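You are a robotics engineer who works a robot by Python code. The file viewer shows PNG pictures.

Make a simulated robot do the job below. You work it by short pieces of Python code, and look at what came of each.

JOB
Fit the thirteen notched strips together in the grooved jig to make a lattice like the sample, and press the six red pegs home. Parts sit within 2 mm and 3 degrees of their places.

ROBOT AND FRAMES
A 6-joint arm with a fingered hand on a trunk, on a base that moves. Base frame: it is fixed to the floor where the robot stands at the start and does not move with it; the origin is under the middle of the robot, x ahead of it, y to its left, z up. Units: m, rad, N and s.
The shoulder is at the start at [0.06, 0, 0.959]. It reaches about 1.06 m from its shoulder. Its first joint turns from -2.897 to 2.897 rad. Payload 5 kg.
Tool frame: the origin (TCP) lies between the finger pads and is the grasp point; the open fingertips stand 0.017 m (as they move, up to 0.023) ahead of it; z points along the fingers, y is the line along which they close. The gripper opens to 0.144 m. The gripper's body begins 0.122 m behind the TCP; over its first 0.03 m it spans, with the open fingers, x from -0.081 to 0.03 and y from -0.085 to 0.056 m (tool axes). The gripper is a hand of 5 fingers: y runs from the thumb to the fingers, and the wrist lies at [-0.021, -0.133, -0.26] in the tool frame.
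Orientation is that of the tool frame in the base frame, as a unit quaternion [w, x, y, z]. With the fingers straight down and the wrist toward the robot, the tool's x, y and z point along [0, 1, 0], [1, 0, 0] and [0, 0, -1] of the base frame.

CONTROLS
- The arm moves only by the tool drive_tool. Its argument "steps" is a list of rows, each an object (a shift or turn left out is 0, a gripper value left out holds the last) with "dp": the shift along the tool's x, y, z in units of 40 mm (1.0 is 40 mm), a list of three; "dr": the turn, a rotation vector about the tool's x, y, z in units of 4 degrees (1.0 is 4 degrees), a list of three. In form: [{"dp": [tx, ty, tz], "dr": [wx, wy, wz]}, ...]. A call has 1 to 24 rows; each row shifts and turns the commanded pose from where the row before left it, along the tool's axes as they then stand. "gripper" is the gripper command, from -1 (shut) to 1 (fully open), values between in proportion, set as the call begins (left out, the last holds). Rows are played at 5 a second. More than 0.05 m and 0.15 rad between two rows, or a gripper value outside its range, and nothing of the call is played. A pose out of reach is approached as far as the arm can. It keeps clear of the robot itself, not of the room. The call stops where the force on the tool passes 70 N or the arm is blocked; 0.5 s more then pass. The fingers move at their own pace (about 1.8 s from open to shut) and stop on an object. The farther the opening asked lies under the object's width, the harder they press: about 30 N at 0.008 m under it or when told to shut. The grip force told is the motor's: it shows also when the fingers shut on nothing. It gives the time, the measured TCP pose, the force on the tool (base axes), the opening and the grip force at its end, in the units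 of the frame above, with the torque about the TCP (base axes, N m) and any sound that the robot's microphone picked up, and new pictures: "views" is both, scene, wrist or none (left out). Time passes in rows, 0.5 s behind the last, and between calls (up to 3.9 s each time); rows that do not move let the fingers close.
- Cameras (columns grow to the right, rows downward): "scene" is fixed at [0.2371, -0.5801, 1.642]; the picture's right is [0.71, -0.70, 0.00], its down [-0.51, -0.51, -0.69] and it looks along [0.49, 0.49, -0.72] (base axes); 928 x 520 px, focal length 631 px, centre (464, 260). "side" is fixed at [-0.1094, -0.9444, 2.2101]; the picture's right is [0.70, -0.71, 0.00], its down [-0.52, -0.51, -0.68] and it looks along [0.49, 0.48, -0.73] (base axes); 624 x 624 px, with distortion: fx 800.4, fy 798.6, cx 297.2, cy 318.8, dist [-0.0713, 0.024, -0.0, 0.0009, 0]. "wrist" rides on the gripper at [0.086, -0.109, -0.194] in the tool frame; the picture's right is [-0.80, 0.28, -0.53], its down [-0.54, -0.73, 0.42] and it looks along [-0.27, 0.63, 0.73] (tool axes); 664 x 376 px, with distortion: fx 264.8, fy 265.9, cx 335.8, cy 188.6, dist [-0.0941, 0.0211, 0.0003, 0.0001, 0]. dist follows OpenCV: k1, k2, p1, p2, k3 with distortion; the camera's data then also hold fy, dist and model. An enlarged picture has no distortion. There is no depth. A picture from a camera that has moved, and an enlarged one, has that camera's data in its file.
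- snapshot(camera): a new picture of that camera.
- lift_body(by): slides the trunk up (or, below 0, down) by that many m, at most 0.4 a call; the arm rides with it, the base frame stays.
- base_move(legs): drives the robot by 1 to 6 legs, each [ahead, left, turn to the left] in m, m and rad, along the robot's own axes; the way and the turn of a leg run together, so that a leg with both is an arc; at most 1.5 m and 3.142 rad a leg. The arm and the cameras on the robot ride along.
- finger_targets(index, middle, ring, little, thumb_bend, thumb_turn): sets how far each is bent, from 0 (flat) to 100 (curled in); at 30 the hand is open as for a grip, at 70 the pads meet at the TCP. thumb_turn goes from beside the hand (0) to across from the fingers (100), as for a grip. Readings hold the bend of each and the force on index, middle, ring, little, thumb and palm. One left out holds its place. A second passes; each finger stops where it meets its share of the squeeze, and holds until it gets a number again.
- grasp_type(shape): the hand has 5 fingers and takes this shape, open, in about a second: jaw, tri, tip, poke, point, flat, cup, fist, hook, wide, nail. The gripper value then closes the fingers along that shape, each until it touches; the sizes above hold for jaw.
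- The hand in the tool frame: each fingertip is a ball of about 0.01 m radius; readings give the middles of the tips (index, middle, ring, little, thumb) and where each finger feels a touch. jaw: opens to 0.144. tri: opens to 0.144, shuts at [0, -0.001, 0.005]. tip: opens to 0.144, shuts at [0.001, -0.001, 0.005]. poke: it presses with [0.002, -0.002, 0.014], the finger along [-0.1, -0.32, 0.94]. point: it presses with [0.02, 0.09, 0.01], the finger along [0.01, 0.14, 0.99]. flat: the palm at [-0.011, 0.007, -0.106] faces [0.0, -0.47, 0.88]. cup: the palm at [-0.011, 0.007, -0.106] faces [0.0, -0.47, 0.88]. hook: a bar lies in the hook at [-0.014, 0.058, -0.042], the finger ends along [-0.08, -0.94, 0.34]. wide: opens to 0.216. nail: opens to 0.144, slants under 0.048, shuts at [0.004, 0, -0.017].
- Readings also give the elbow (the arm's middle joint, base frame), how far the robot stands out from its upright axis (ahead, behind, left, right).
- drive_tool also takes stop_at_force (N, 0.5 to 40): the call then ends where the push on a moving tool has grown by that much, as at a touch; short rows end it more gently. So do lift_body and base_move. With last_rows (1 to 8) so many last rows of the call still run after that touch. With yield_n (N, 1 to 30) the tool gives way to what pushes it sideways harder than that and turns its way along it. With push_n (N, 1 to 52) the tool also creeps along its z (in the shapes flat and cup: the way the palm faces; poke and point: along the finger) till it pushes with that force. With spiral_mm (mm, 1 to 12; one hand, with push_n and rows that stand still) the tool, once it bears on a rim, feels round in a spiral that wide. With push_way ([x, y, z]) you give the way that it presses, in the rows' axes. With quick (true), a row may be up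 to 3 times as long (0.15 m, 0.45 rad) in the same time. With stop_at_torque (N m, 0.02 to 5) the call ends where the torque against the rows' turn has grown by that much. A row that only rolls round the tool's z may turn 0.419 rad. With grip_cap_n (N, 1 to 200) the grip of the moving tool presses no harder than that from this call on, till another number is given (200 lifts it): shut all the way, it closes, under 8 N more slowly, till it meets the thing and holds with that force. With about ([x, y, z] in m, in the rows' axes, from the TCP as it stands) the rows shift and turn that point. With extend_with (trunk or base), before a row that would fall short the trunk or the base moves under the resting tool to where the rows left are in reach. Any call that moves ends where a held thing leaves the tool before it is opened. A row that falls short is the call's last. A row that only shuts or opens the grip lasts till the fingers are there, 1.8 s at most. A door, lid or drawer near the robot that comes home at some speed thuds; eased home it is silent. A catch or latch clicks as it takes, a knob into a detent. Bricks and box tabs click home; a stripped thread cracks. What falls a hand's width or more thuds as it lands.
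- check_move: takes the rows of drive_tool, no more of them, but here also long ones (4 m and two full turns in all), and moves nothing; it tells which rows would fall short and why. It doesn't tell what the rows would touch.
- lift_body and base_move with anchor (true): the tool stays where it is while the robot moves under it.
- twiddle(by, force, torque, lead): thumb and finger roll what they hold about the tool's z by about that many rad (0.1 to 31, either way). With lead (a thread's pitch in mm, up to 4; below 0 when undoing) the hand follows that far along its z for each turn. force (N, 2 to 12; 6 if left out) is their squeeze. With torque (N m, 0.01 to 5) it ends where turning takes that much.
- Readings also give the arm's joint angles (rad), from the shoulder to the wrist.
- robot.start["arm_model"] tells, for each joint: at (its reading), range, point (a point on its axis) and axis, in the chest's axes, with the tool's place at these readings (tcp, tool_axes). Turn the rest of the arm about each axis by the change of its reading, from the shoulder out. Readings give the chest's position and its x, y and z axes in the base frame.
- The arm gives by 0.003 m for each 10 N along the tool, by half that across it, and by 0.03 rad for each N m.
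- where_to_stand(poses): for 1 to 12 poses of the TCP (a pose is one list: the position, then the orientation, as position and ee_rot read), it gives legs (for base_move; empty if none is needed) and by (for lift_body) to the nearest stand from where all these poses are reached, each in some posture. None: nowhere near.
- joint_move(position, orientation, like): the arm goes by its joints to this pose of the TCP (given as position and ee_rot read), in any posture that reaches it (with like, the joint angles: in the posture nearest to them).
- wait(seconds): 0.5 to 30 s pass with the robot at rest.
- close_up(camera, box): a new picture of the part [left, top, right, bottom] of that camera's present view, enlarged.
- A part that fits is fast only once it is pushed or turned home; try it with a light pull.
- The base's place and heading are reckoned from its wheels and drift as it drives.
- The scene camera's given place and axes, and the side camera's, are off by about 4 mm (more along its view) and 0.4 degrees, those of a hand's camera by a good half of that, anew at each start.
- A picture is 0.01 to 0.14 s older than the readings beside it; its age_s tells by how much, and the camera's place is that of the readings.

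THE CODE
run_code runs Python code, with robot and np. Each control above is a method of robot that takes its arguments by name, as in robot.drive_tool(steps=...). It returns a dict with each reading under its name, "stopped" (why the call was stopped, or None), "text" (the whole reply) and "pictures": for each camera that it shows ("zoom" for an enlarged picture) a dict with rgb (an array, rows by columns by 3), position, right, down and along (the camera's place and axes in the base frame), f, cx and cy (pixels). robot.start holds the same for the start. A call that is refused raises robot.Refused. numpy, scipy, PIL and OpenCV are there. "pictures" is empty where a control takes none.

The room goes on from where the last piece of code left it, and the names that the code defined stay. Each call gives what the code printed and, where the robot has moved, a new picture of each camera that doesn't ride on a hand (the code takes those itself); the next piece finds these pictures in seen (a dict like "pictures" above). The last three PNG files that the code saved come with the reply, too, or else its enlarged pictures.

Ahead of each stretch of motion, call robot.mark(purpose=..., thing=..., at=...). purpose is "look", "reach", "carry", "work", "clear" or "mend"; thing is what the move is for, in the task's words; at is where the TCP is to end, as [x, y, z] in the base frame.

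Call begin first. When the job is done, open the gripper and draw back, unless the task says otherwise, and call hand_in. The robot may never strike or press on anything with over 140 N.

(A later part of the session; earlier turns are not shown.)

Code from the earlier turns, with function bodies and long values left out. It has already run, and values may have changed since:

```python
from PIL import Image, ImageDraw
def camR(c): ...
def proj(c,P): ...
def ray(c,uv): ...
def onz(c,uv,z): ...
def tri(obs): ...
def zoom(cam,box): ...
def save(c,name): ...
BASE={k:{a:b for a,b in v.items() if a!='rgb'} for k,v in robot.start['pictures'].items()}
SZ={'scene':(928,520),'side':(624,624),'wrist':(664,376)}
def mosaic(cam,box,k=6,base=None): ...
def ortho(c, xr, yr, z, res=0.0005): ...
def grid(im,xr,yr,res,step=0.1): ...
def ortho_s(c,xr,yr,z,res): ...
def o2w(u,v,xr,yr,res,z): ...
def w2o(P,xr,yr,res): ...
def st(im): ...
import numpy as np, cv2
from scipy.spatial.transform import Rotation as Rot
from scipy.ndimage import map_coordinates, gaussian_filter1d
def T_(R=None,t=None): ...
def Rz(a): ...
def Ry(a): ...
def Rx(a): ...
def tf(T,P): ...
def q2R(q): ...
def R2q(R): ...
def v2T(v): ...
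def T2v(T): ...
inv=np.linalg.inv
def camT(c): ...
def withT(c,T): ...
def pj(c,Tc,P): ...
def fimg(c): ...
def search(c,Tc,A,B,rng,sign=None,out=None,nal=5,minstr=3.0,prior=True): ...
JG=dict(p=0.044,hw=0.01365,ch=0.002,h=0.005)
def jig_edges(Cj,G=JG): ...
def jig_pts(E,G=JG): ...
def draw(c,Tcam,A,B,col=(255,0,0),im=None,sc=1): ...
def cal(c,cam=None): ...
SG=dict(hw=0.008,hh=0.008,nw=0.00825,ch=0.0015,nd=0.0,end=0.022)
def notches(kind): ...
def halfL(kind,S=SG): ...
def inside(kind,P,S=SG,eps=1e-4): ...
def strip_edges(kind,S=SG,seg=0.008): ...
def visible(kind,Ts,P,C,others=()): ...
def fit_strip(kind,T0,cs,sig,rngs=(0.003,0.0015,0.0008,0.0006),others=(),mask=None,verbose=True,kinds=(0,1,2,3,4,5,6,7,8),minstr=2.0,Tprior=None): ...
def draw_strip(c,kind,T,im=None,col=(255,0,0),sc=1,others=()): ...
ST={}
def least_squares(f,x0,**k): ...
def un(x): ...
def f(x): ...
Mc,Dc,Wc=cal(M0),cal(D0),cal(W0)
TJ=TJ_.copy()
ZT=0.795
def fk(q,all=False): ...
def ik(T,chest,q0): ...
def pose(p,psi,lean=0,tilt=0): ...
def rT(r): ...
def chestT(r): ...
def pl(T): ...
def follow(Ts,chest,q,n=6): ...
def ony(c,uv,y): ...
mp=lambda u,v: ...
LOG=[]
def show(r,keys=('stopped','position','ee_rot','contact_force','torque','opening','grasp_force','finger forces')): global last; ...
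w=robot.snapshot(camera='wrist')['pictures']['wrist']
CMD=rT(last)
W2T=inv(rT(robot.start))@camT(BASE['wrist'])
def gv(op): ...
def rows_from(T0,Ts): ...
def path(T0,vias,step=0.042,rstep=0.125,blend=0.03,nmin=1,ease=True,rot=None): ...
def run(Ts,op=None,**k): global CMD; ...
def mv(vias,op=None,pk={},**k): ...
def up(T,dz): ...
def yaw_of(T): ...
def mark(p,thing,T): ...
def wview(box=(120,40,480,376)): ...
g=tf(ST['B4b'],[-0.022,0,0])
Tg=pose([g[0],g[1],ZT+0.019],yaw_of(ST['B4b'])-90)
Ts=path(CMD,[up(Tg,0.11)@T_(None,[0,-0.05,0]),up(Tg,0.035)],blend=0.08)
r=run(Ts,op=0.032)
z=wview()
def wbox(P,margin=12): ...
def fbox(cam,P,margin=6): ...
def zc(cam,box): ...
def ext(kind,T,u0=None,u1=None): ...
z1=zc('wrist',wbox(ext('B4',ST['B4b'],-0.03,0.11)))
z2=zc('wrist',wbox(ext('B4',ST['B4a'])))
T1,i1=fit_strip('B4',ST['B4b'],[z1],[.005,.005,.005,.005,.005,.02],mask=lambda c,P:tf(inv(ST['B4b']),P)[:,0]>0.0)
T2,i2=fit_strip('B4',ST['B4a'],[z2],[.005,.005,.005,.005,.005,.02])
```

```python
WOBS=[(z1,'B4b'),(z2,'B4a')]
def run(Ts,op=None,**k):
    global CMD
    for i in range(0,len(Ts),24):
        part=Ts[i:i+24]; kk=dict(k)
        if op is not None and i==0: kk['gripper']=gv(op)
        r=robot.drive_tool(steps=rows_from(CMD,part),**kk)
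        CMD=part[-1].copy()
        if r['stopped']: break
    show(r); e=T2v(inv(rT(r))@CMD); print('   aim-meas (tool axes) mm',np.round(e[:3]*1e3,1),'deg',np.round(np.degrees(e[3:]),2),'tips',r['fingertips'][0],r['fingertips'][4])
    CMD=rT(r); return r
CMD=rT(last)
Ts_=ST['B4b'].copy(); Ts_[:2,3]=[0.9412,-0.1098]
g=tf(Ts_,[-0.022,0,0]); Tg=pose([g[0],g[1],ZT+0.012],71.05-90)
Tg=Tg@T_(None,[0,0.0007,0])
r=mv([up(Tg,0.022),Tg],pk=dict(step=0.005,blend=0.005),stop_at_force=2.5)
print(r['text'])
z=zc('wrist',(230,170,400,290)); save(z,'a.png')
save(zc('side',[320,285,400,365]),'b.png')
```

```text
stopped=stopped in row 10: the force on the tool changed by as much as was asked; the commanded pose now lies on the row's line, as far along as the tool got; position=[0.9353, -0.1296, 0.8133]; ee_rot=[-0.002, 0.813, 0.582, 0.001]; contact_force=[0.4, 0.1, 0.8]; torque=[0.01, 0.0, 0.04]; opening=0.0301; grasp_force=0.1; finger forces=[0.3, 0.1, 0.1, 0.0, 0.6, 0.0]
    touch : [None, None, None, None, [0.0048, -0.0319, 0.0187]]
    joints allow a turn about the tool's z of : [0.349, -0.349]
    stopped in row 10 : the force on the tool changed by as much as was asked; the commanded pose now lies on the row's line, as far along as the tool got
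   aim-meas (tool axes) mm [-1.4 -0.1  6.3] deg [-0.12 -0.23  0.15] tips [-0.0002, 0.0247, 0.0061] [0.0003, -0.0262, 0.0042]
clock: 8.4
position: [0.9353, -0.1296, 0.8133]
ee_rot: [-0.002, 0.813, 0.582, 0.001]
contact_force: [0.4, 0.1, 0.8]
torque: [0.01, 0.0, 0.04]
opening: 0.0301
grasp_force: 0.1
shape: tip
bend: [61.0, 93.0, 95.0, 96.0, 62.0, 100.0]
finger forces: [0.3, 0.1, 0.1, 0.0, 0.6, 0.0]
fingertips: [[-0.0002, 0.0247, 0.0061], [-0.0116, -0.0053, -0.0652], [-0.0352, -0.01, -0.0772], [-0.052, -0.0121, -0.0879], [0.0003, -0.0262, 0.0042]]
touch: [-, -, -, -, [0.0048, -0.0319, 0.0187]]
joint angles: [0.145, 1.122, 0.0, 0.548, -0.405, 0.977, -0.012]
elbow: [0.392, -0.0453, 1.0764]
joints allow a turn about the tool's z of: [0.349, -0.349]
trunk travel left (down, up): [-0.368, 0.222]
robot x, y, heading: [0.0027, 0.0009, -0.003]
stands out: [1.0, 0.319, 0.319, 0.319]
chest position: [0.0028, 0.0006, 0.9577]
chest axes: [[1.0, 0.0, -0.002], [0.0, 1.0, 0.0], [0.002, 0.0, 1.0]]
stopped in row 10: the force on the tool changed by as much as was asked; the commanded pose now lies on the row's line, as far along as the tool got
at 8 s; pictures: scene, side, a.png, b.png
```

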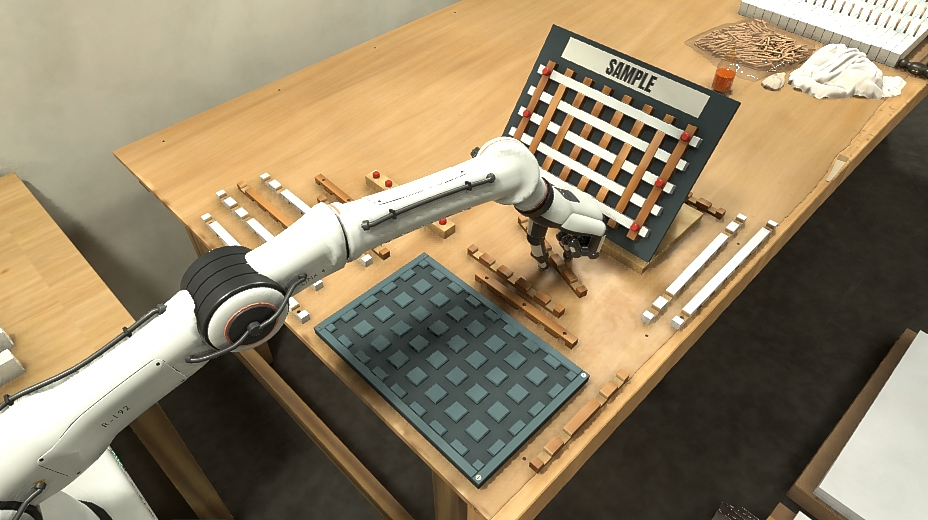

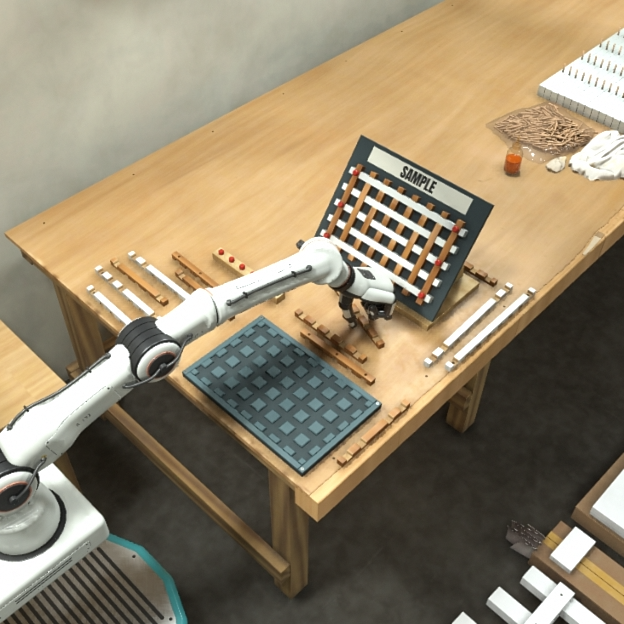

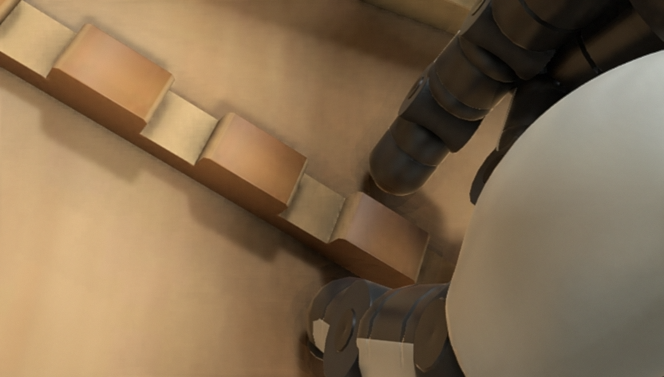

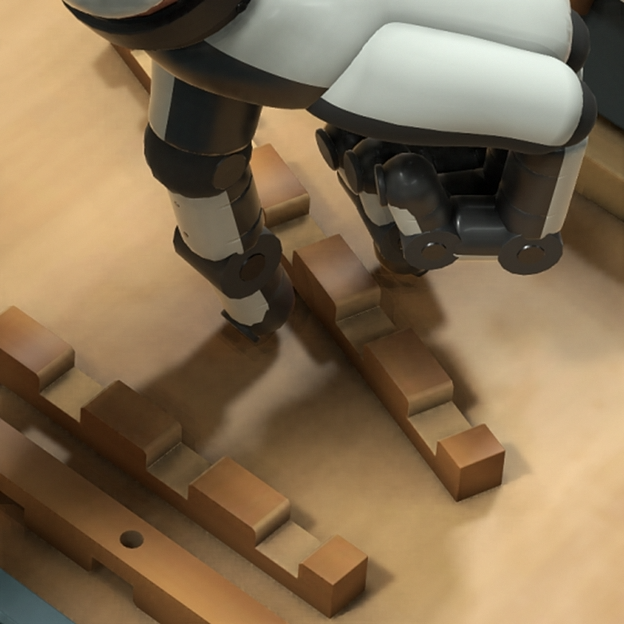

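```python
def run(Ts,op=None,**k):
    global CMD
    for i in range(0,len(Ts),24):
        part=Ts[i:i+24]; kk=dict(k)
        if op is not None and i==0: kk['gripper']=gv(op)
        r=robot.drive_tool(steps=rows_from(CMD,part),**kk)
        CMD=part[-1].copy()
        if r['stopped']: break
    show(r); e=T2v(inv(rT(r))@CMD); print('   aim-meas (tool axes) mm',np.round(e[:3]*1e3,1),'deg',np.round(np.degrees(e[3:]),2),'tips',r['fingertips'][0],r['fingertips'][4])
    CMD=rT(r); return r
def show(r,keys=('position','contact_force','torque','opening','grasp_force','finger forces')):
    global last
    last=r; LOG.append({k:v for k,v in r.items() if k!='pictures'})
    print(('STOP: '+r['stopped'][:90]+'; ' if r['stopped'] else '')+'; '.join('%s=%s'%(k,r.get(k)) for k in keys))
    for k in r:
        if k not in robot.start and not k.startswith('joints allow') and not k.startswith('stopped'): print('   ',k,':',r[k])
    return r
ZT=0.7946
zpre=zc('wrist',(150,130,380,290))
Tpre,_=fit_strip('B4',Ts_,[zpre],[.005,.005,.003,.005,.005,.02],mask=lambda c,P:tf(inv(ST['B4b']),P)[:,0]>-0.012)
print('strip in tool',T2v(inv(rT(last))@Tpre)[:3])
T=up(CMD,0.0007)
r=run([T,T,T,T],op=0.0,grip_cap_n=15)
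print(r['text'])
z=zc('wrist',(150,130,380,290)); save(z,'a.png')
T1,_=fit_strip('B4',Tpre,[z],[.005,.005,.003,.05,.01,.03],mask=lambda c,P:tf(inv(ST['B4b']),P)[:,0]>-0.012)
save(zc('side',[320,285,400,365]),'b.png')
```

```text
B4 pos [ 0.9396 -0.1106  0.8012] yaw 71.04 pitch -0.30 roll -0.19 [56] / [67]
strip in tool [ 0.0193 -0.002   0.0122]
position=[0.9361, -0.1311, 0.8132]; contact_force=[1.0, -0.4, 0.5]; torque=[0.0, -0.02, 0.02]; opening=0.0129; grasp_force=15.2; finger forces=[12.7, 0.0, 0.0, 0.0, 12.2, 0.0]
    mean force : [-0.16, -0.14, 1.09]
    touch : [[0.0007, 0.0086, 0.0062], None, None, None, [0.001, -0.0066, 0.0042]]
   aim-meas (tool axes) mm [ 1.2 -1.2 -0.8] deg [ 0. -0. -0.] tips [0.0005, 0.0159, 0.0049] [-0.0001, -0.0159, 0.0038]
clock: 9.7
position: [0.9361, -0.1311, 0.8132]
ee_rot: [-0.002, 0.813, 0.582, 0.001]
contact_force: [1.0, -0.4, 0.5]
mean force: [-0.16, -0.14, 1.09]
torque: [0.0, -0.02, 0.02]
opening: 0.0129
grasp_force: 15.2
shape: tip
bend: [66.0, 95.0, 97.0, 98.0, 67.0, 100.0]
finger forces: [12.7, 0.0, 0.0, 0.0, 12.2, 0.0]
fingertips: [[0.0005, 0.0159, 0.0049], [-0.0123, -0.0061, -0.0711], [-0.035, -0.0091, -0.0822], [-0.0507, -0.0115, -0.091], [-0.0001, -0.0159, 0.0038]]
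touch: [[0.0007, 0.0086, 0.0062], -, -, -, [0.001, -0.0066, 0.0042]]
joint angles: [0.147, 1.126, 0.0, 0.541, -0.405, 0.981, -0.014]
elbow: [0.3933, -0.0445, 1.0737]
joints allow a turn about the tool's z of: [0.349, -0.349]
trunk travel left (down, up): [-0.368, 0.222]
robot x, y, heading: [0.0027, 0.0009, -0.003]
stands out: [0.996, 0.319, 0.319, 0.319]
chest position: [0.0029, 0.0006, 0.9578]
chest axes: [[1.0, 0.0, -0.0021], [0.0, 1.0, 0.0], [0.0021, 0.0, 1.0]]
B4 pos [ 0.9422 -0.1101  0.8029] yaw 72.41 pitch -0.81 roll 1.46 [57] / [69]
at 10 s; pictures: scene, side, a.png, b.png
```

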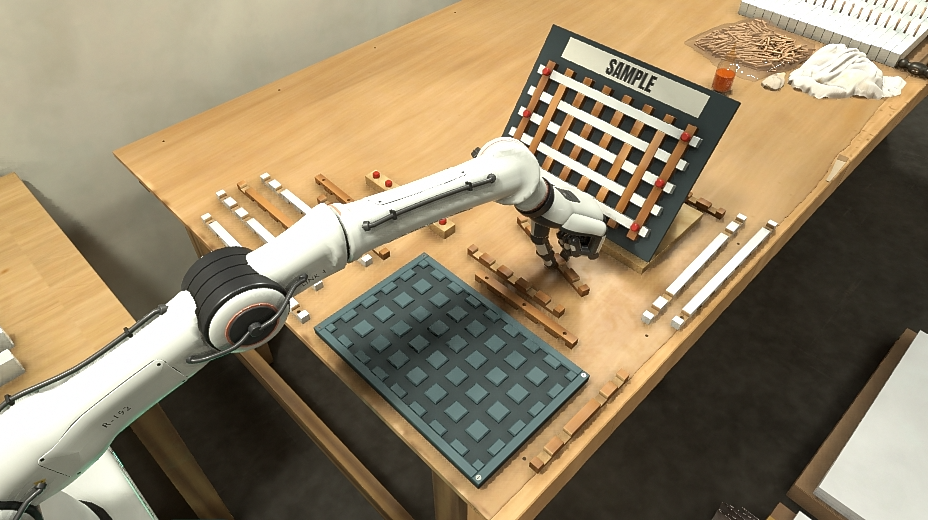

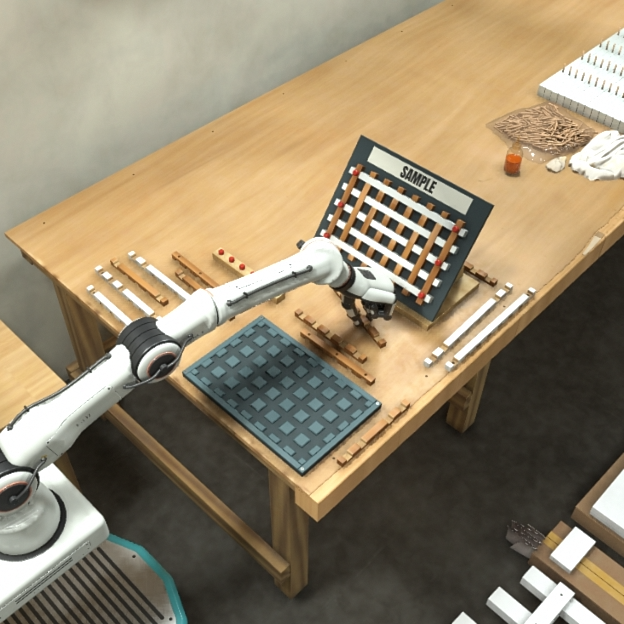

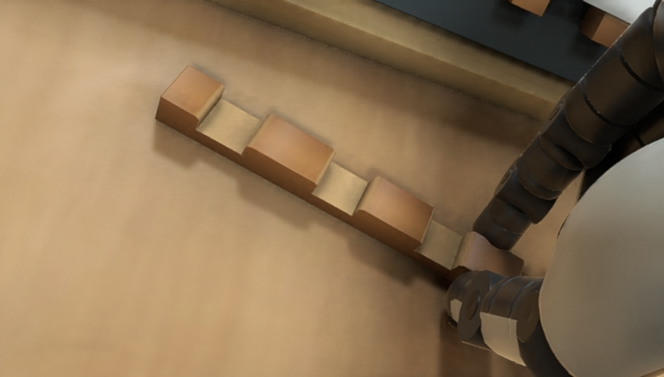

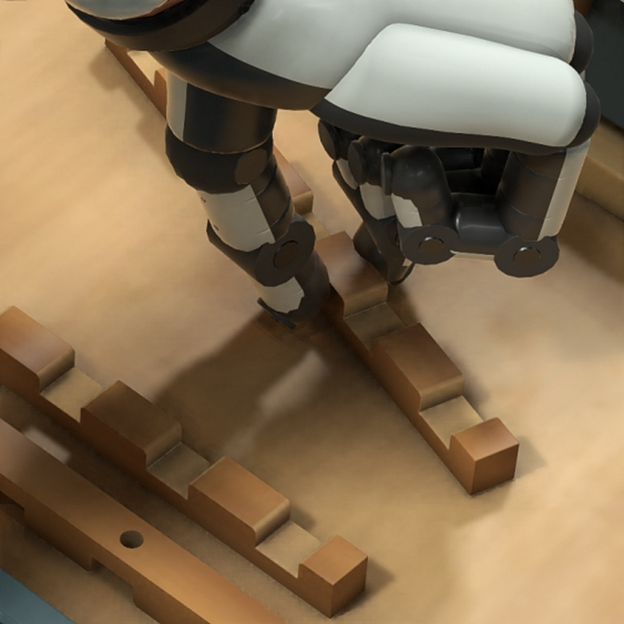

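```python
def camtool(c): return inv(c['raw']@inv(W2T))   # world -> tool, as of this picture
H0=camtool(z)@T1; print('in hand before lift',H0[:3,3],Rot.from_matrix(H0[:3,:3]@Rx(np.pi)).as_rotvec(degrees=True))
def slot(kind,i):
    """brown: column i (0..7, from the right); white: row i (0..4, from the front). u along tool x"""
    if kind[0]=='B': return TJ@T_(None,[0,(i-3.5)*0.044,0.008])
    return TJ@T_(Rz(np.pi/2),[(i-2)*0.044,0,0.008])
mark('carry','brown strip with all notches on top',slot('B4',4)@inv(H0))
r=run([up(CMD,d) for d in (0.004,0.012,0.024,0.036,0.042)])
z=zc('wrist',(150,130,380,290))
Tt=inv(camtool(z))
T1,inf=fit_strip('B4',Tt@H0,[z],[.002,.002,.002,.1,.1,.05],rngs=(0.004,0.003,0.0015,0.0008,0.0006),mask=lambda c,P:tf(inv(Tt),P)[:,0]>0.012)
H=camtool(z)@T1; print('in hand',H[:3,3],Rot.from_matrix(H[:3,:3]@Rx(np.pi)).as_rotvec(degrees=True))
save(draw_strip(z,'B4',T1,sc=2),'a.png')
zs_=zc('side',fbox('side',ext('B4',T1))); save(draw_strip(zs_,'B4',T1),'b.png')
```

```text
in hand before lift [ 0.021  -0.0017  0.0099] [ 1.4027 -1.0507 -1.2903]
position=[0.9345, -0.1306, 0.8556]; contact_force=[0.1, -0.1, -2.1]; torque=[0.02, -0.02, -0.01]; opening=0.0122; grasp_force=14.5; finger forces=[13.3, 0.0, 0.0, 0.0, 13.2, 0.0]
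    touch : [[0.0004, 0.0079, 0.0049], None, None, None, [0.0004, -0.0071, 0.0037]]
   aim-meas (tool axes) mm [0.  1.7 0.4] deg [-0.07  0.09 -0.  ] tips [0.0014, 0.015, 0.0044] [-0.0001, -0.0159, 0.0038]
B4 pos [ 0.9416 -0.1101  0.8465] yaw 73.15 pitch -1.62 roll 0.88 [60] / [69]
in hand [ 0.0211 -0.0021  0.0101] [ 0.7698 -1.8318 -1.9607]
at 11 s; pictures: scene, side, a.png, b.png
```

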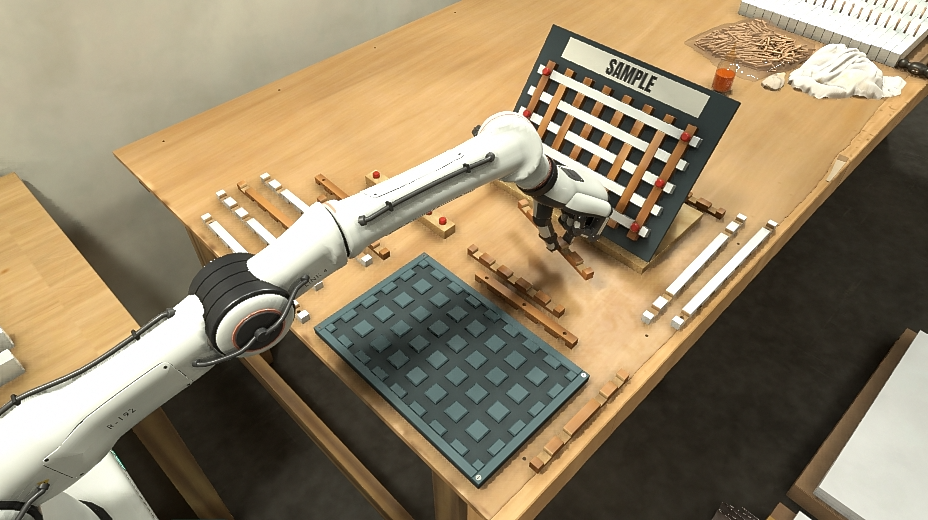

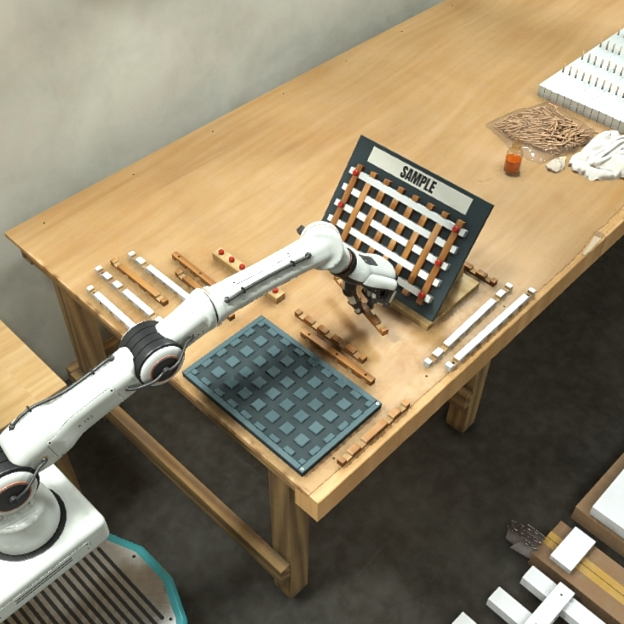

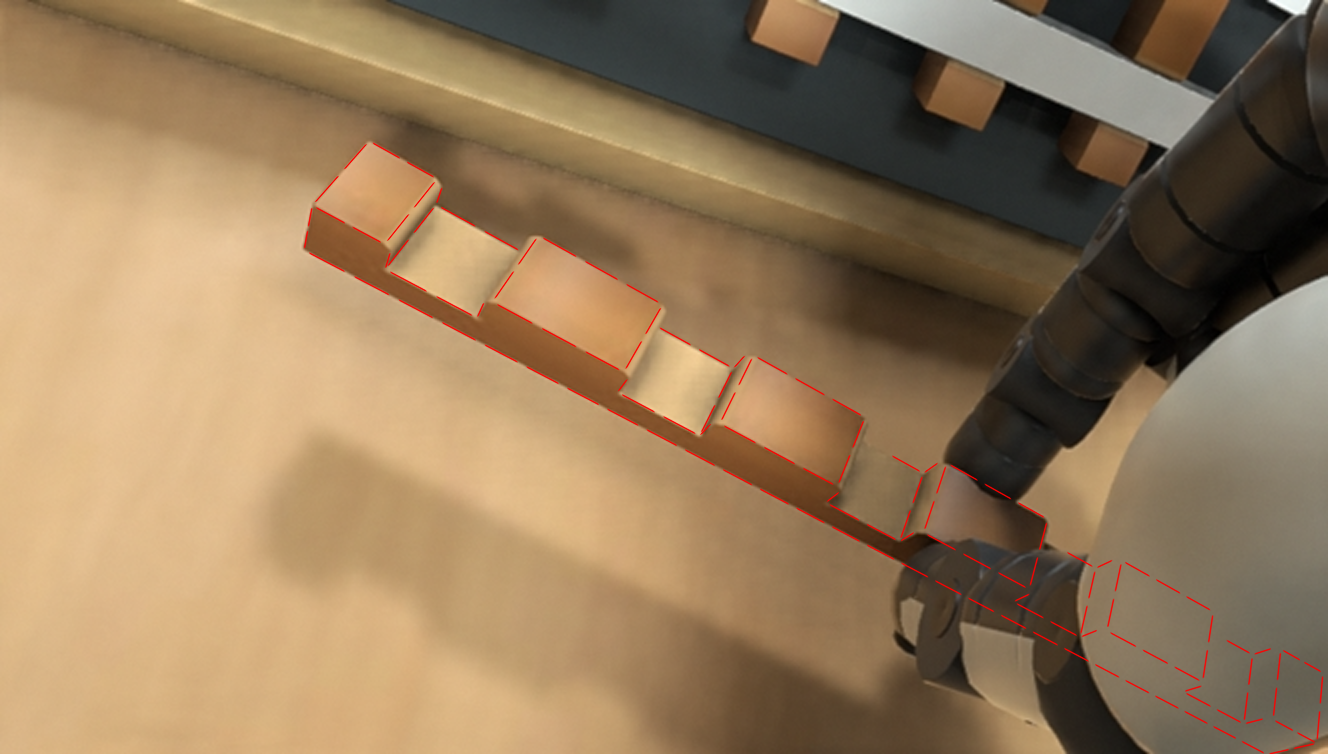

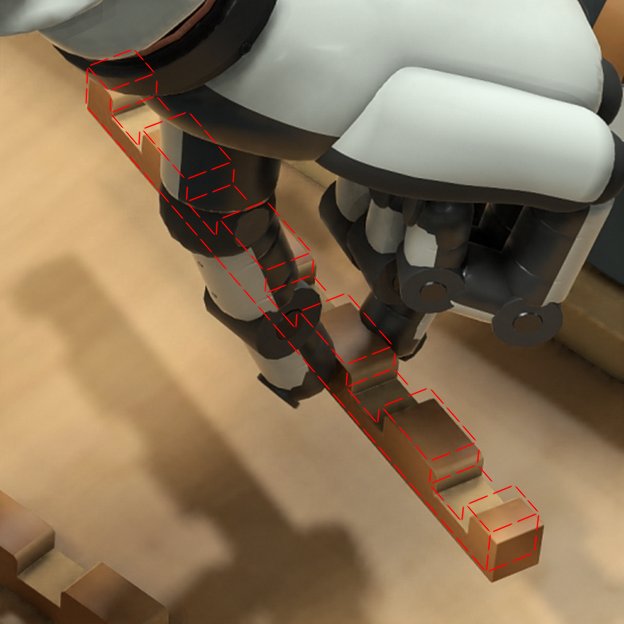

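```python
def face(c,T,u0,u1,v,res=0.0001,w0=-0.011,w1=0.011):
    us=np.arange(u1,u0,-res); ws=np.arange(w1,w0,-res); U,W=np.meshgrid(us,ws)
    uv=pj(c,camT(c),tf(T,np.stack([U,np.full_like(U,v),W],-1))).astype(np.float32)
    im=cv2.remap(c['rgb'],uv[...,0],uv[...,1],cv2.INTER_CUBIC)
    im=(255*(im/255.)**0.7).astype(np.uint8)
    for u in np.arange(np.ceil(u0/0.002)*0.002,u1,0.002):
        x=int(round((u1-u)/res)); im[:(14 if abs((u/0.044)%1-0.0)<1e-3 or abs((u/0.044)%1-1)<1e-3 else 6),x:x+1]=(0,0,255)
    for w in np.arange(-0.008,0.0081,0.002): y=int(round((w1-w)/res)); im[y:y+1,:8]=(0,0,255); im[y:y+1,-8:]=(0,0,255)
    return im
a=face(z,T1,-0.015,0.115,0.008); b=face(Mc,ST['B4a'],-0.115,0.015,0.008); c=face(Mc,ST['B1b'],-0.115,0.015,0.008); d_=face(Wc,ST['B1b'],-0.015,0.115,0.008); e=face(Mc,ST['W3'],-0.18,-0.05,0.008)
w=min(i.shape[1] for i in (a,b,c,d_,e))
save(np.vstack([i[:,:w] for i in (a,b,c,d_,e)]),'a.png')
```

```text
at 11 s; pictures: a.png
```

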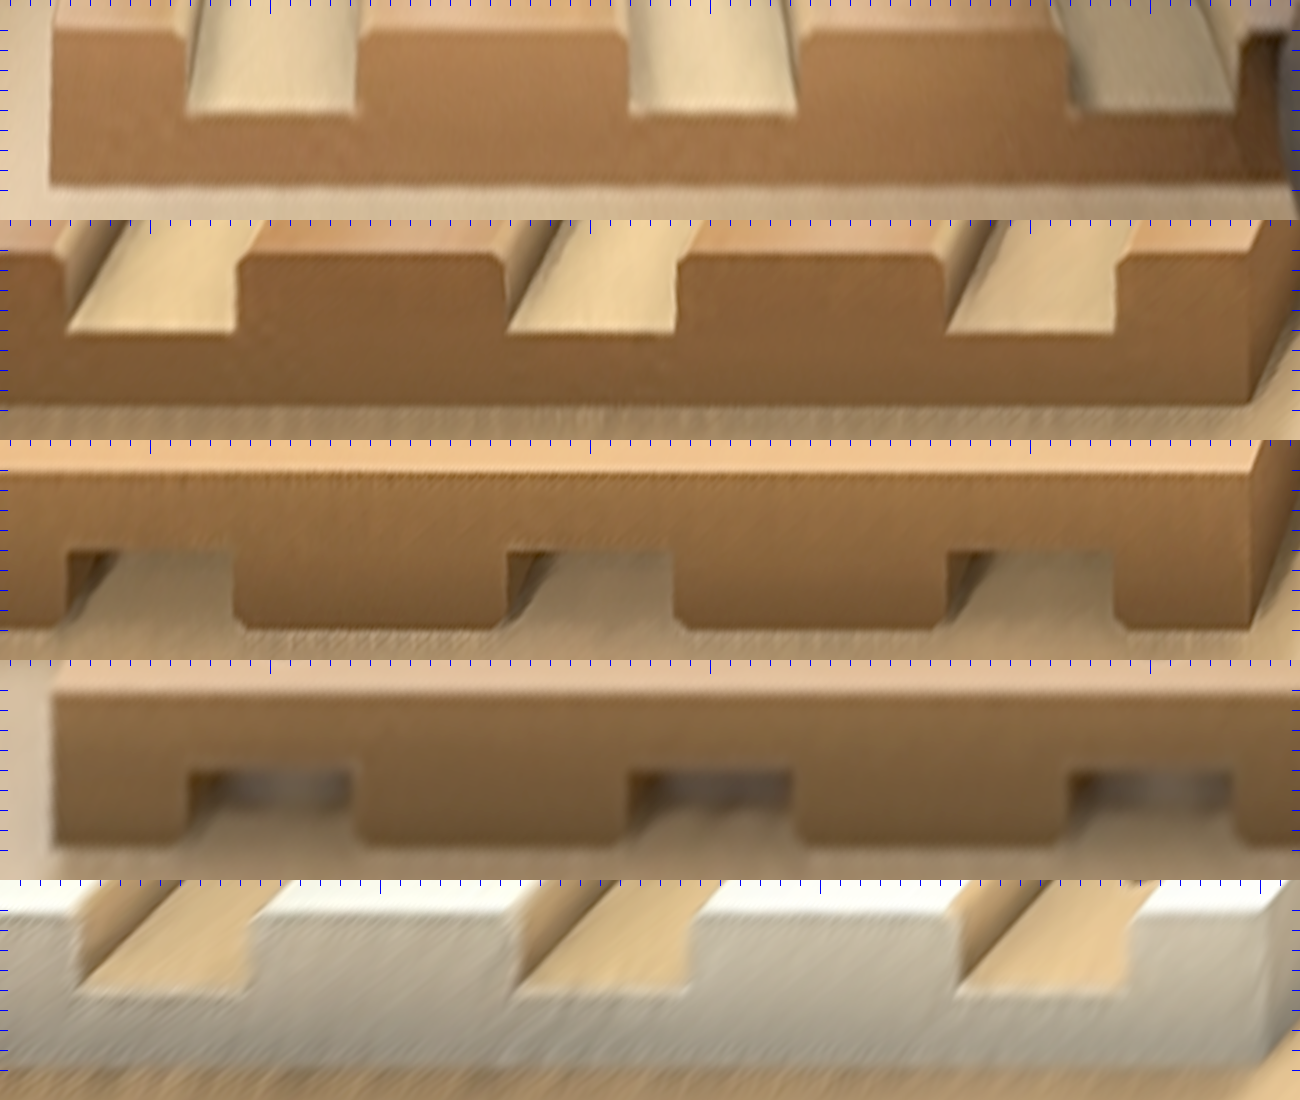

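```python
SG.update(hw=0.00795,hh=0.0078,nw=0.0084,ch=0.0012,end=0.02195)
from functools import lru_cache
@lru_cache(None)
def sedges(kind):
    A,B,K=strip_edges(kind); A=A.copy();B=B.copy(); Qs=np.zeros(len(A))
    nt=notches(kind); us=np.array([u for u,s in nt]); ss=np.array([s for u,s in nt])
    j=np.abs(((A+B)/2)[:,:1]-us).argmin(1); Qs=np.sign((A+B)[:,0]/2-us[j])
    m=np.isin(K,(5,7)); A[m,2]-=0.0002*ss[j][m]; B[m,2]-=0.0002*ss[j][m]
    m=K==3; A9=A[m].copy();B9=B[m].copy()
    for X in (A9,B9): X[:,0]-=Qs[m]*SG['ch']; X[:,2]-=SG['ch']
    return np.r_[A,A9],np.r_[B,B9],np.r_[K,np.full(m.sum(),9)],np.r_[Qs,Qs[m]]
def suse(kind,T,C):
    A,B,K,Qs=sedges(kind); d=tf(inv(T),C)-(A+B)/2; wall=-Qs*d[:,0]>0; cham=(-Qs*d[:,0]+d[:,2])>0
    use=np.ones(len(A),bool)
    if kind[0]=='W': use[K==9]=False
    else: use[K==3]=~cham[K==3]; use[K==9]=(cham&~wall)[K==9]
    use[K==4]=False
    return use
HCAP=[((0,-.016,.006),(0,-.036,-.025),.0135),((0,-.036,-.025),(0,-.062,-.07),.017),((0,-.062,-.07),(-.005,-.07,-.13),.028),((0,.016,.005),(.004,.04,-.025),.011),((.004,.04,-.025),(.012,.052,-.07),.014),((.012,.052,-.07),(.012,.035,-.11),.016),
 ((-.015,.035,-.055),(-.066,.03,-.07),.026),((-.015,-.002,-.068),(-.055,-.008,-.088),.024),((0,.015,-.125),(-.05,.015,-.12),.038),((0,-.03,-.155),(-.045,-.03,-.155),.042),((-.021,-.06,-.175),(-.021,-.133,-.26),.052)]
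def segdist(P,Q,a,b):
    d1=Q-P; d2=b-a; r=P-a; A_=(d1*d1).sum(1); e=d2@d2; f=r@d2; c=(d1*r).sum(1); bb=d1@d2
    s=np.clip((bb*f-c*e)/np.maximum(A_*e-bb*bb,1e-15),0,1); t=np.clip((bb*s+f)/e,0,1); s=np.clip((bb*t-c)/A_,0,1)
    return np.linalg.norm(P+d1*s[:,None]-a-d2*t[:,None],axis=1)
def robot_caps(Tt,r=None,wrist=False):
    caps=[(tf(Tt,a),tf(Tt,b),rr) for a,b,rr in HCAP]
    if not wrist:
        r=r or last; el=np.array(r['elbow']); w=tf(Tt,[-0.021,-0.133,-0.26]); sh=tf(chestT(r),[0.06,0,0])
        caps+=[(w,el,0.058),(el,sh,0.075),(tf(Tt,[.086,-.109,-.194]),w,0.035)]
    return caps
def free_ray(Pw,C,caps):
    v=np.ones(len(Pw),bool); Q=np.broadcast_to(C,Pw.shape)
    for a,b,rr in caps: v&=segdist(Pw,Q,a,b)>rr
    return v
def jig_inside(P):
    x=np.abs((P[...,0]+0.044*10)%0.044-0.022); y=np.abs((P[...,1]+0.044*10.5)%0.044-0.022)
    return (P[...,2]<0.0048)&(x<0.0125)&(y<0.0125)&(np.abs(P[...,0])<0.125)&(np.abs(P[...,1])<0.19)
def unocc(Pw,C,strips,jig=False,far=0.06):
    d=C-Pw; d/=np.linalg.norm(d,axis=1,keepdims=True); t=np.arange(0.0006,far,0.0007); Q=Pw[:,None]+d[:,None]*t[None,:,None]; v=np.ones(len(Pw),bool)
    for k2,T2 in strips: v&=~inside(k2,tf(inv(T2),Q)).any(1)
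    if jig: v&=~jig_inside(tf(inv(TJ),Q)).any(1)
    return v
RIMX,RIMY=0.125,0.191
def rim_edges():
    A=[];B=[]
    for s in (1,-1):
        for y in np.arange(-0.18,0.181,0.012): A.append([s*RIMX,y-.004,JG['h']]); B.append([s*RIMX,y+.004,JG['h']])
        for x in np.arange(-0.114,0.115,0.012): A.append([x-.004,s*RIMY,JG['h']]); B.append([x+.004,s*RIMY,JG['h']])
    return np.array(A),np.array(B)
def scene_fit(cs,objs,Tt,rngs=(0.003,0.0015,0.0008,0.0005),camsig=(.003,.003,.003,.008,.008,.008),usejig=True,userim=False,verbose=True,caps_on=True):
    """cs: pictures (wrist ones share one pose correction). objs: name->(kind,T,sig or None,ridesOnTool). Tt: tool pose as read. returns corrected tool pose, poses"""
    names=[n for n in objs if objs[n][2] is not None]; sl={}; sigs=list(camsig); k=6
    for n in names:
        sg=np.array(objs[n][2],float); fr=np.where(sg>0)[0]; sl[n]=(k,fr); k+=len(fr); sigs+=list(sg[fr])
    sigs=np.array(sigs); x=np.zeros(k)
    def state(x):
        D=Tt@v2T(x[:6])@inv(Tt); Ts={}
        for n,(kind,T,sg,ride) in objs.items():
            if n in sl: v=np.zeros(6); v[sl[n][1]]=x[sl[n][0]:sl[n][0]+len(sl[n][1])]; T=T@v2T(v)
            Ts[n]=D@T if ride else T
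        Ts['jig']=TJ
        return D,Ts
    T0s=[camT(c) for c in cs]
    for rg in rngs:
        D,Ts=state(x); obs=[]; strips=[(objs[n][0],Ts[n]) for n in objs]
        for ci,c in enumerate(cs):
            wr=c['cam']=='wrist'; Tc_=D@T0s[ci] if wr else T0s[ci]; C=Tc_[:3,3]; caps=robot_caps(D@Tt,wrist=wr) if caps_on else []
            H_,W_=c['rgb'].shape[:2]
            def infov(Pw):
                uv=pj(c,Tc_,Pw); return (((Pw-C)@Tc_[:3,2])>0.04)&(uv[:,0]>3)&(uv[:,0]<W_-3)&(uv[:,1]>3)&(uv[:,1]<H_-3)
            items=[]
            for n in objs:
                if not wr and n not in sl: continue
                A,B,K,_=sedges(objs[n][0]); u=suse(objs[n][0],Ts[n],C); items.append((n,A[u],B[u],None,None))
            if wr and usejig:
                E=jig_edges(tf(inv(TJ),C)); E=E[E[:,0]!=4]; P,Tv,Nv,sg=jig_pts(E); items.append(('jig',P-Tv*0.004,P+Tv*0.004,sg,Nv@TJ[:3,:3].T-np.array([0,0,.5])*(E[:,:1]<3)))
                if userim: items.append(('jig',*rim_edges(),None,None))
            for n,A,B,sg,out in items:
                T=Ts[n]; Aw,Bw=tf(T,A),tf(T,B); idx=np.where(infov(Aw)&infov(Bw))[0]
                idx=idx[free_ray((Aw+Bw)[idx]/2,C,caps)]
                if len(idx)==0: continue
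                idx=idx[unocc(Aw[idx],C,strips,n!='jig')&unocc(Bw[idx],C,strips,n!='jig')]
                if n=='jig' and len(idx):
                    dn=np.array([0,0,0.0012]); idx=idx[unocc((Aw+Bw)[idx]/2-dn,C,strips)&unocc((Aw+Bw)[idx]/2+dn,C,strips)]
                if len(idx)==0: continue
                sc=c['f']/np.median((Aw[idx]-C)@Tc_[:3,2])
                uv,nn,stg,ok=search(c,Tc_,Aw[idx],Bw[idx],max(1.5,rg*sc),None if sg is None else sg[idx],None if out is None else out[idx],minstr=1.5)
                w=np.clip(stg[ok]/(8 if n!='jig' else 4),0.25,1)*(1 if wr else 0.8)
                obs.append((ci,n,(A+B)[idx][ok]/2,uv[ok],nn[ok],w,sc))
        s0=max(rg/4,0.00015)
        def res(x,raw=False):
            D,Ts=state(x); r=[]
            for ci,n,P,uv,nn,w,sc in obs:
                c=cs[ci]; Tc_=D@T0s[ci] if c['cam']=='wrist' else T0s[ci]
                e=((pj(c,Tc_,tf(Ts[n],P))-uv)*nn).sum(1)/sc
                r.append(e if raw else np.sign(e)*np.sqrt(np.log1p((e/s0)**2))*w)
            return r if raw else np.concatenate(r+[x/sigs])
        s=least_squares(res,x,x_scale=np.maximum(sigs,1e-4),max_nfev=25); x=s.x
    D,Ts=state(x); e=res(x,True); st={}
    for o,q in zip(obs,e):
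        key=(cs[o[0]]['cam'][:2],o[1]); a=st.get(key,(0,0)); st[key]=(a[0]+int((np.abs(q)<0.00025).sum()),a[1]+len(q))
    if verbose: print('tool corr mm',np.round(x[:3]*1e3,1),'deg',np.round(np.degrees(x[3:6]),2),' '.join('%s:%s %d/%d'%(k[0],k[1],*v) for k,v in st.items()))
    return D@Tt,Ts,dict(obs=obs,e=e,D=D,cs=cs)
def viz(info,ci,Ts,sc=1):
    c=info['cs'][ci]; im=cv2.resize(c['rgb'],None,fx=sc,fy=sc,interpolation=cv2.INTER_CUBIC); Tc_=info['D']@camT(c) if c['cam']=='wrist' else camT(c)
    for o,e in zip(info['obs'],info['e']):
        if o[0]!=ci: continue
        m=(pj(c,Tc_,tf(Ts[o[1]],o[2]))+.5)*sc-.5; t=np.c_[o[4][:,1],-o[4][:,0]]*2.5*sc
        for p,tt,q in zip(m,t,e): cv2.line(im,tuple(np.round((p-tt)*16).astype(int)),tuple(np.round((p+tt)*16).astype(int)),(0,255,0) if abs(q)<0.00025 else (255,0,0),1,cv2.LINE_AA,4)
    return im
def toolof(c): return c['raw']@inv(W2T)
def rel(T,Tref,name=''):
    v=T2v(inv(Tref)@T); print('%s along %.2f across %.2f up %.2f mm; roll %.2f pitch(+u down) %.2f yaw %.2f deg'%(name,*(v[:3]*1e3),*np.degrees(v[3:]))); return v
def hand(H): return np.r_[np.round(H[:3,3]*1e3,1),np.round(Rot.from_matrix(H[:3,:3]@Rx(np.pi)).as_rotvec(degrees=True),2)]
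Tt=toolof(z)
for cs_ in ([z],[z,zs_]):
    Tt2,Ts,info=scene_fit(cs_,{'h':('B4',T1,[.002,.002,.002,.05,.05,.05],True)},Tt,usejig=False,camsig=(.001,.001,.001,.001,.001,.001))
    print(hand(inv(Tt2)@Ts['h']))
H=inv(Tt2)@Ts['h']
Tp=slot('B4',4)@inv(H)
r=mv([up(Tp,0.05)@T_(None,[0.04,0,0]),up(Tp,0.02)],pk=dict(blend=0.04))
```

```text
tool corr mm [-0.  0.  0.] deg [ 0.  0. -0.] wr:h 65/71
[21.   -2.   10.3   1.14 -1.42 -2.15]
tool corr mm [-1.6  0.   1.5] deg [-0.   -0.   -0.02] wr:h 63/70 si:h 48/55
[20.9  -1.9  10.5   1.08 -1.02 -2.37]
STOP: stopped in row 14: the held thing left the tool; the commanded pose is now the measured on; position=[0.626, -0.1166, 0.8429]; contact_force=[1.1, 0.5, -0.2]; torque=[-0.02, 0.01, 0.0]; opening=0.0; grasp_force=0.2; finger forces=[0.1, 0.0, 0.0, 0.0, 0.0, 0.1]
   aim-meas (tool axes) mm [-1.2  1.5 -2.1] deg [-0.06 -0.23 -0.28] tips [0.0022, 0.0114, 0.006] [-0.0001, -0.0087, 0.0037]
at 15 s; pictures: scene, side
```

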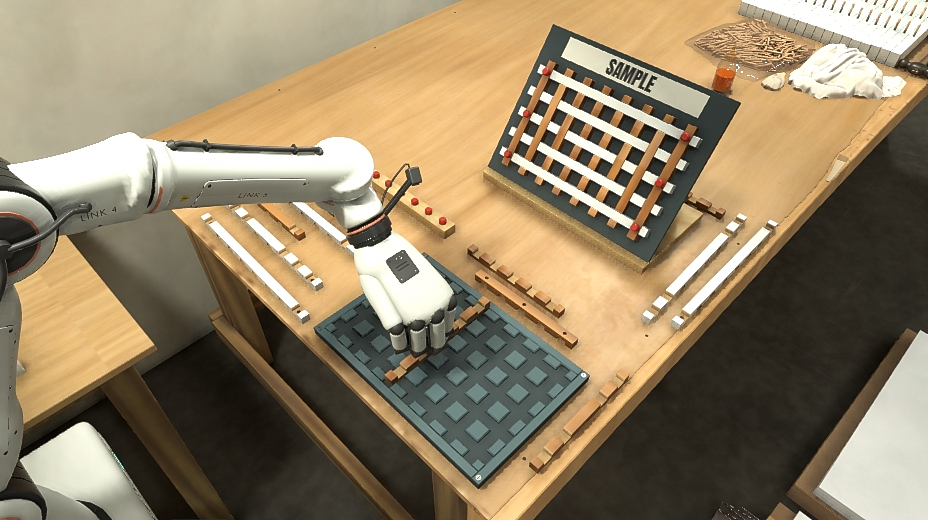

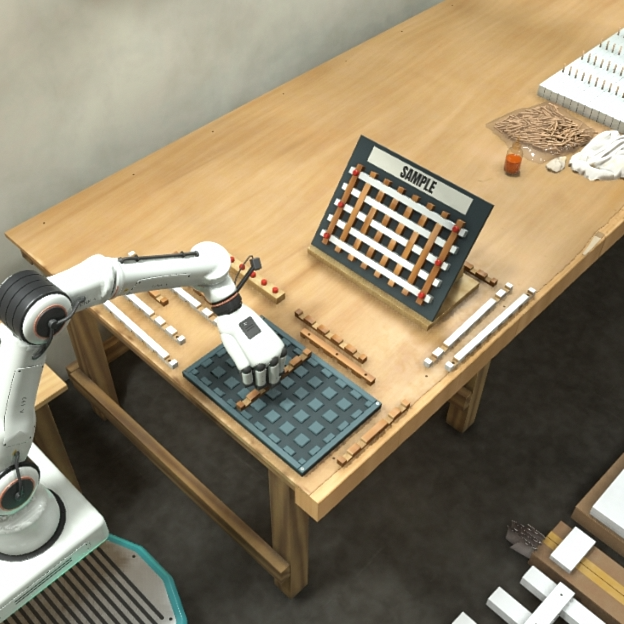

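```python
print(last['text'])
zw_=zc('wrist',(130,110,400,330)); zs_=zc('scene',(370,285,505,395))
Image.fromarray(zw_['rgb']).resize((1328,754),Image.LANCZOS).save('a.png'); save(zs_,'b.png')
```

```text
clock: 14.9
position: [0.626, -0.1166, 0.8429]
ee_rot: [0.009, 1.0, -0.023, 0.011]
contact_force: [1.1, 0.5, -0.2]
torque: [-0.02, 0.01, 0.0]
opening: 0.0
grasp_force: 0.2
shape: tip
bend: [69.0, 93.0, 95.0, 96.0, 70.0, 100.0]
finger forces: [0.1, 0.0, 0.0, 0.0, 0.0, 0.1]
fingertips: [[0.0022, 0.0114, 0.006], [-0.013, -0.0049, -0.068], [-0.035, -0.0102, -0.0781], [-0.0521, -0.0117, -0.0884], [-0.0001, -0.0087, 0.0037]]
joint angles: [-0.04, 0.386, 0.0, 1.707, -1.127, 1.421, 1.583]
elbow: [0.2278, 0.0048, 1.2722]
joints allow a turn about the tool's z of: [2.443, -1.222]
trunk travel left (down, up): [-0.368, 0.222]
robot x, y, heading: [0.0027, 0.0009, -0.003]
stands out: [0.733, 0.319, 0.319, 0.319]
chest position: [0.0015, 0.0006, 0.9578]
chest axes: [[1.0, 0.0, -0.0011], [0.0, 1.0, -0.0003], [0.0011, 0.0003, 1.0]]
stopped in row 14: the held thing left the tool; the commanded pose is now the measured one
at 15 s; pictures: a.png, b.png
```

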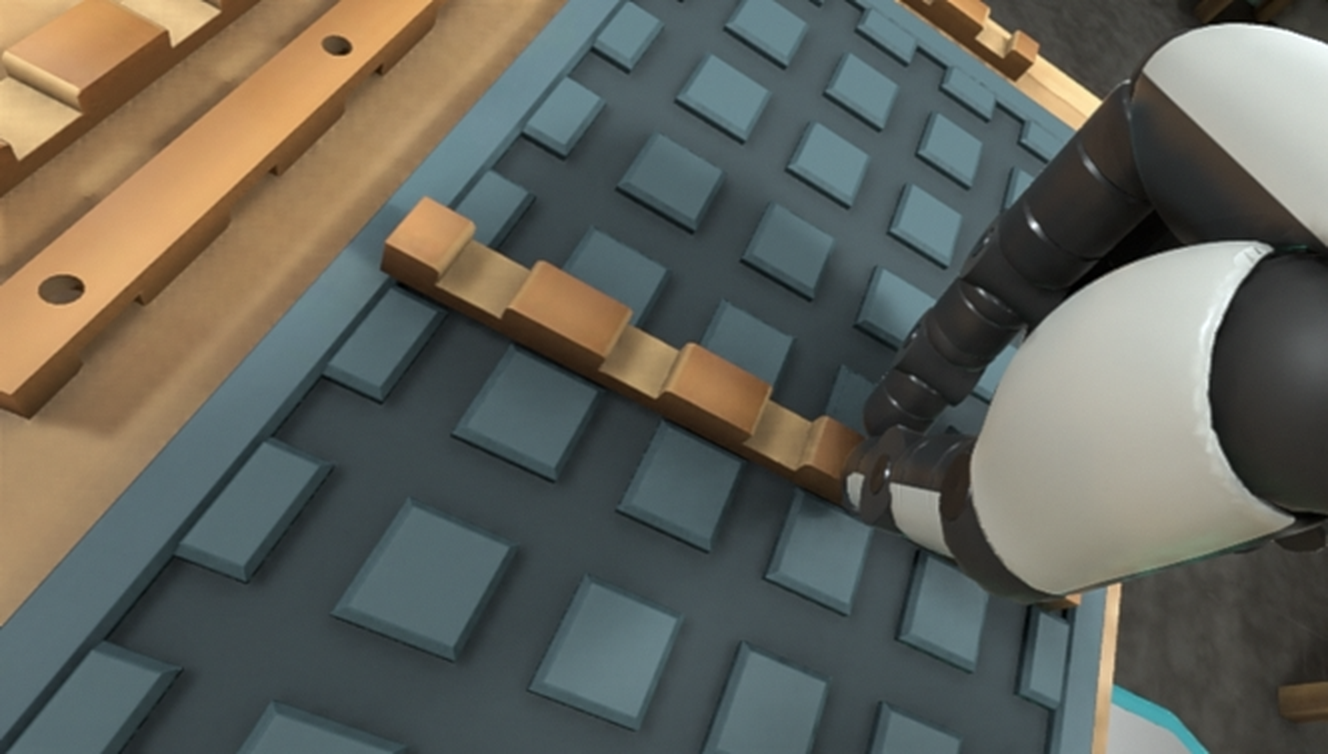

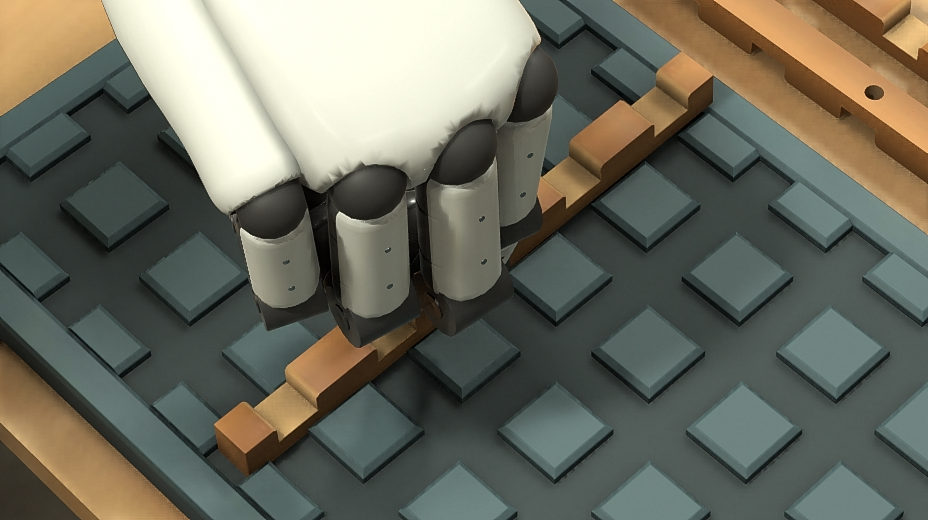

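```python
Tt=toolof(zw_)
T0=slot('B4',4)@v2T(np.array([0.004,0,0.0026,0,-0.023,0]))
Tt2,Ts,info=scene_fit([zw_,zs_],{'h':('B4',T0,[.003,.002,.002,.03,.03,.02],False)},Tt,rngs=(0.004,0.003,0.0015,0.0008,0.0005))
rel(Ts['h'],slot('B4',4),'strip'); print(Tt2[:3,3],Tt[:3,3])
save(viz(info,0,Ts,2),'a.png'); save(viz(info,1,Ts),'b.png')
```

```text
tool corr mm [-1.4  3.8 -2. ] deg [ 0.35 -0.4   0.23] wr:h 52/69 wr:jig 70/98 sc:h 48/57
strip along 4.94 across -0.35 up 3.84 mm; roll -0.10 pitch(+u down) -1.33 yaw 0.02 deg
[ 0.624  -0.12    0.8449] [ 0.6256 -0.1162  0.8429]
at 15 s; pictures: a.png, b.png
```

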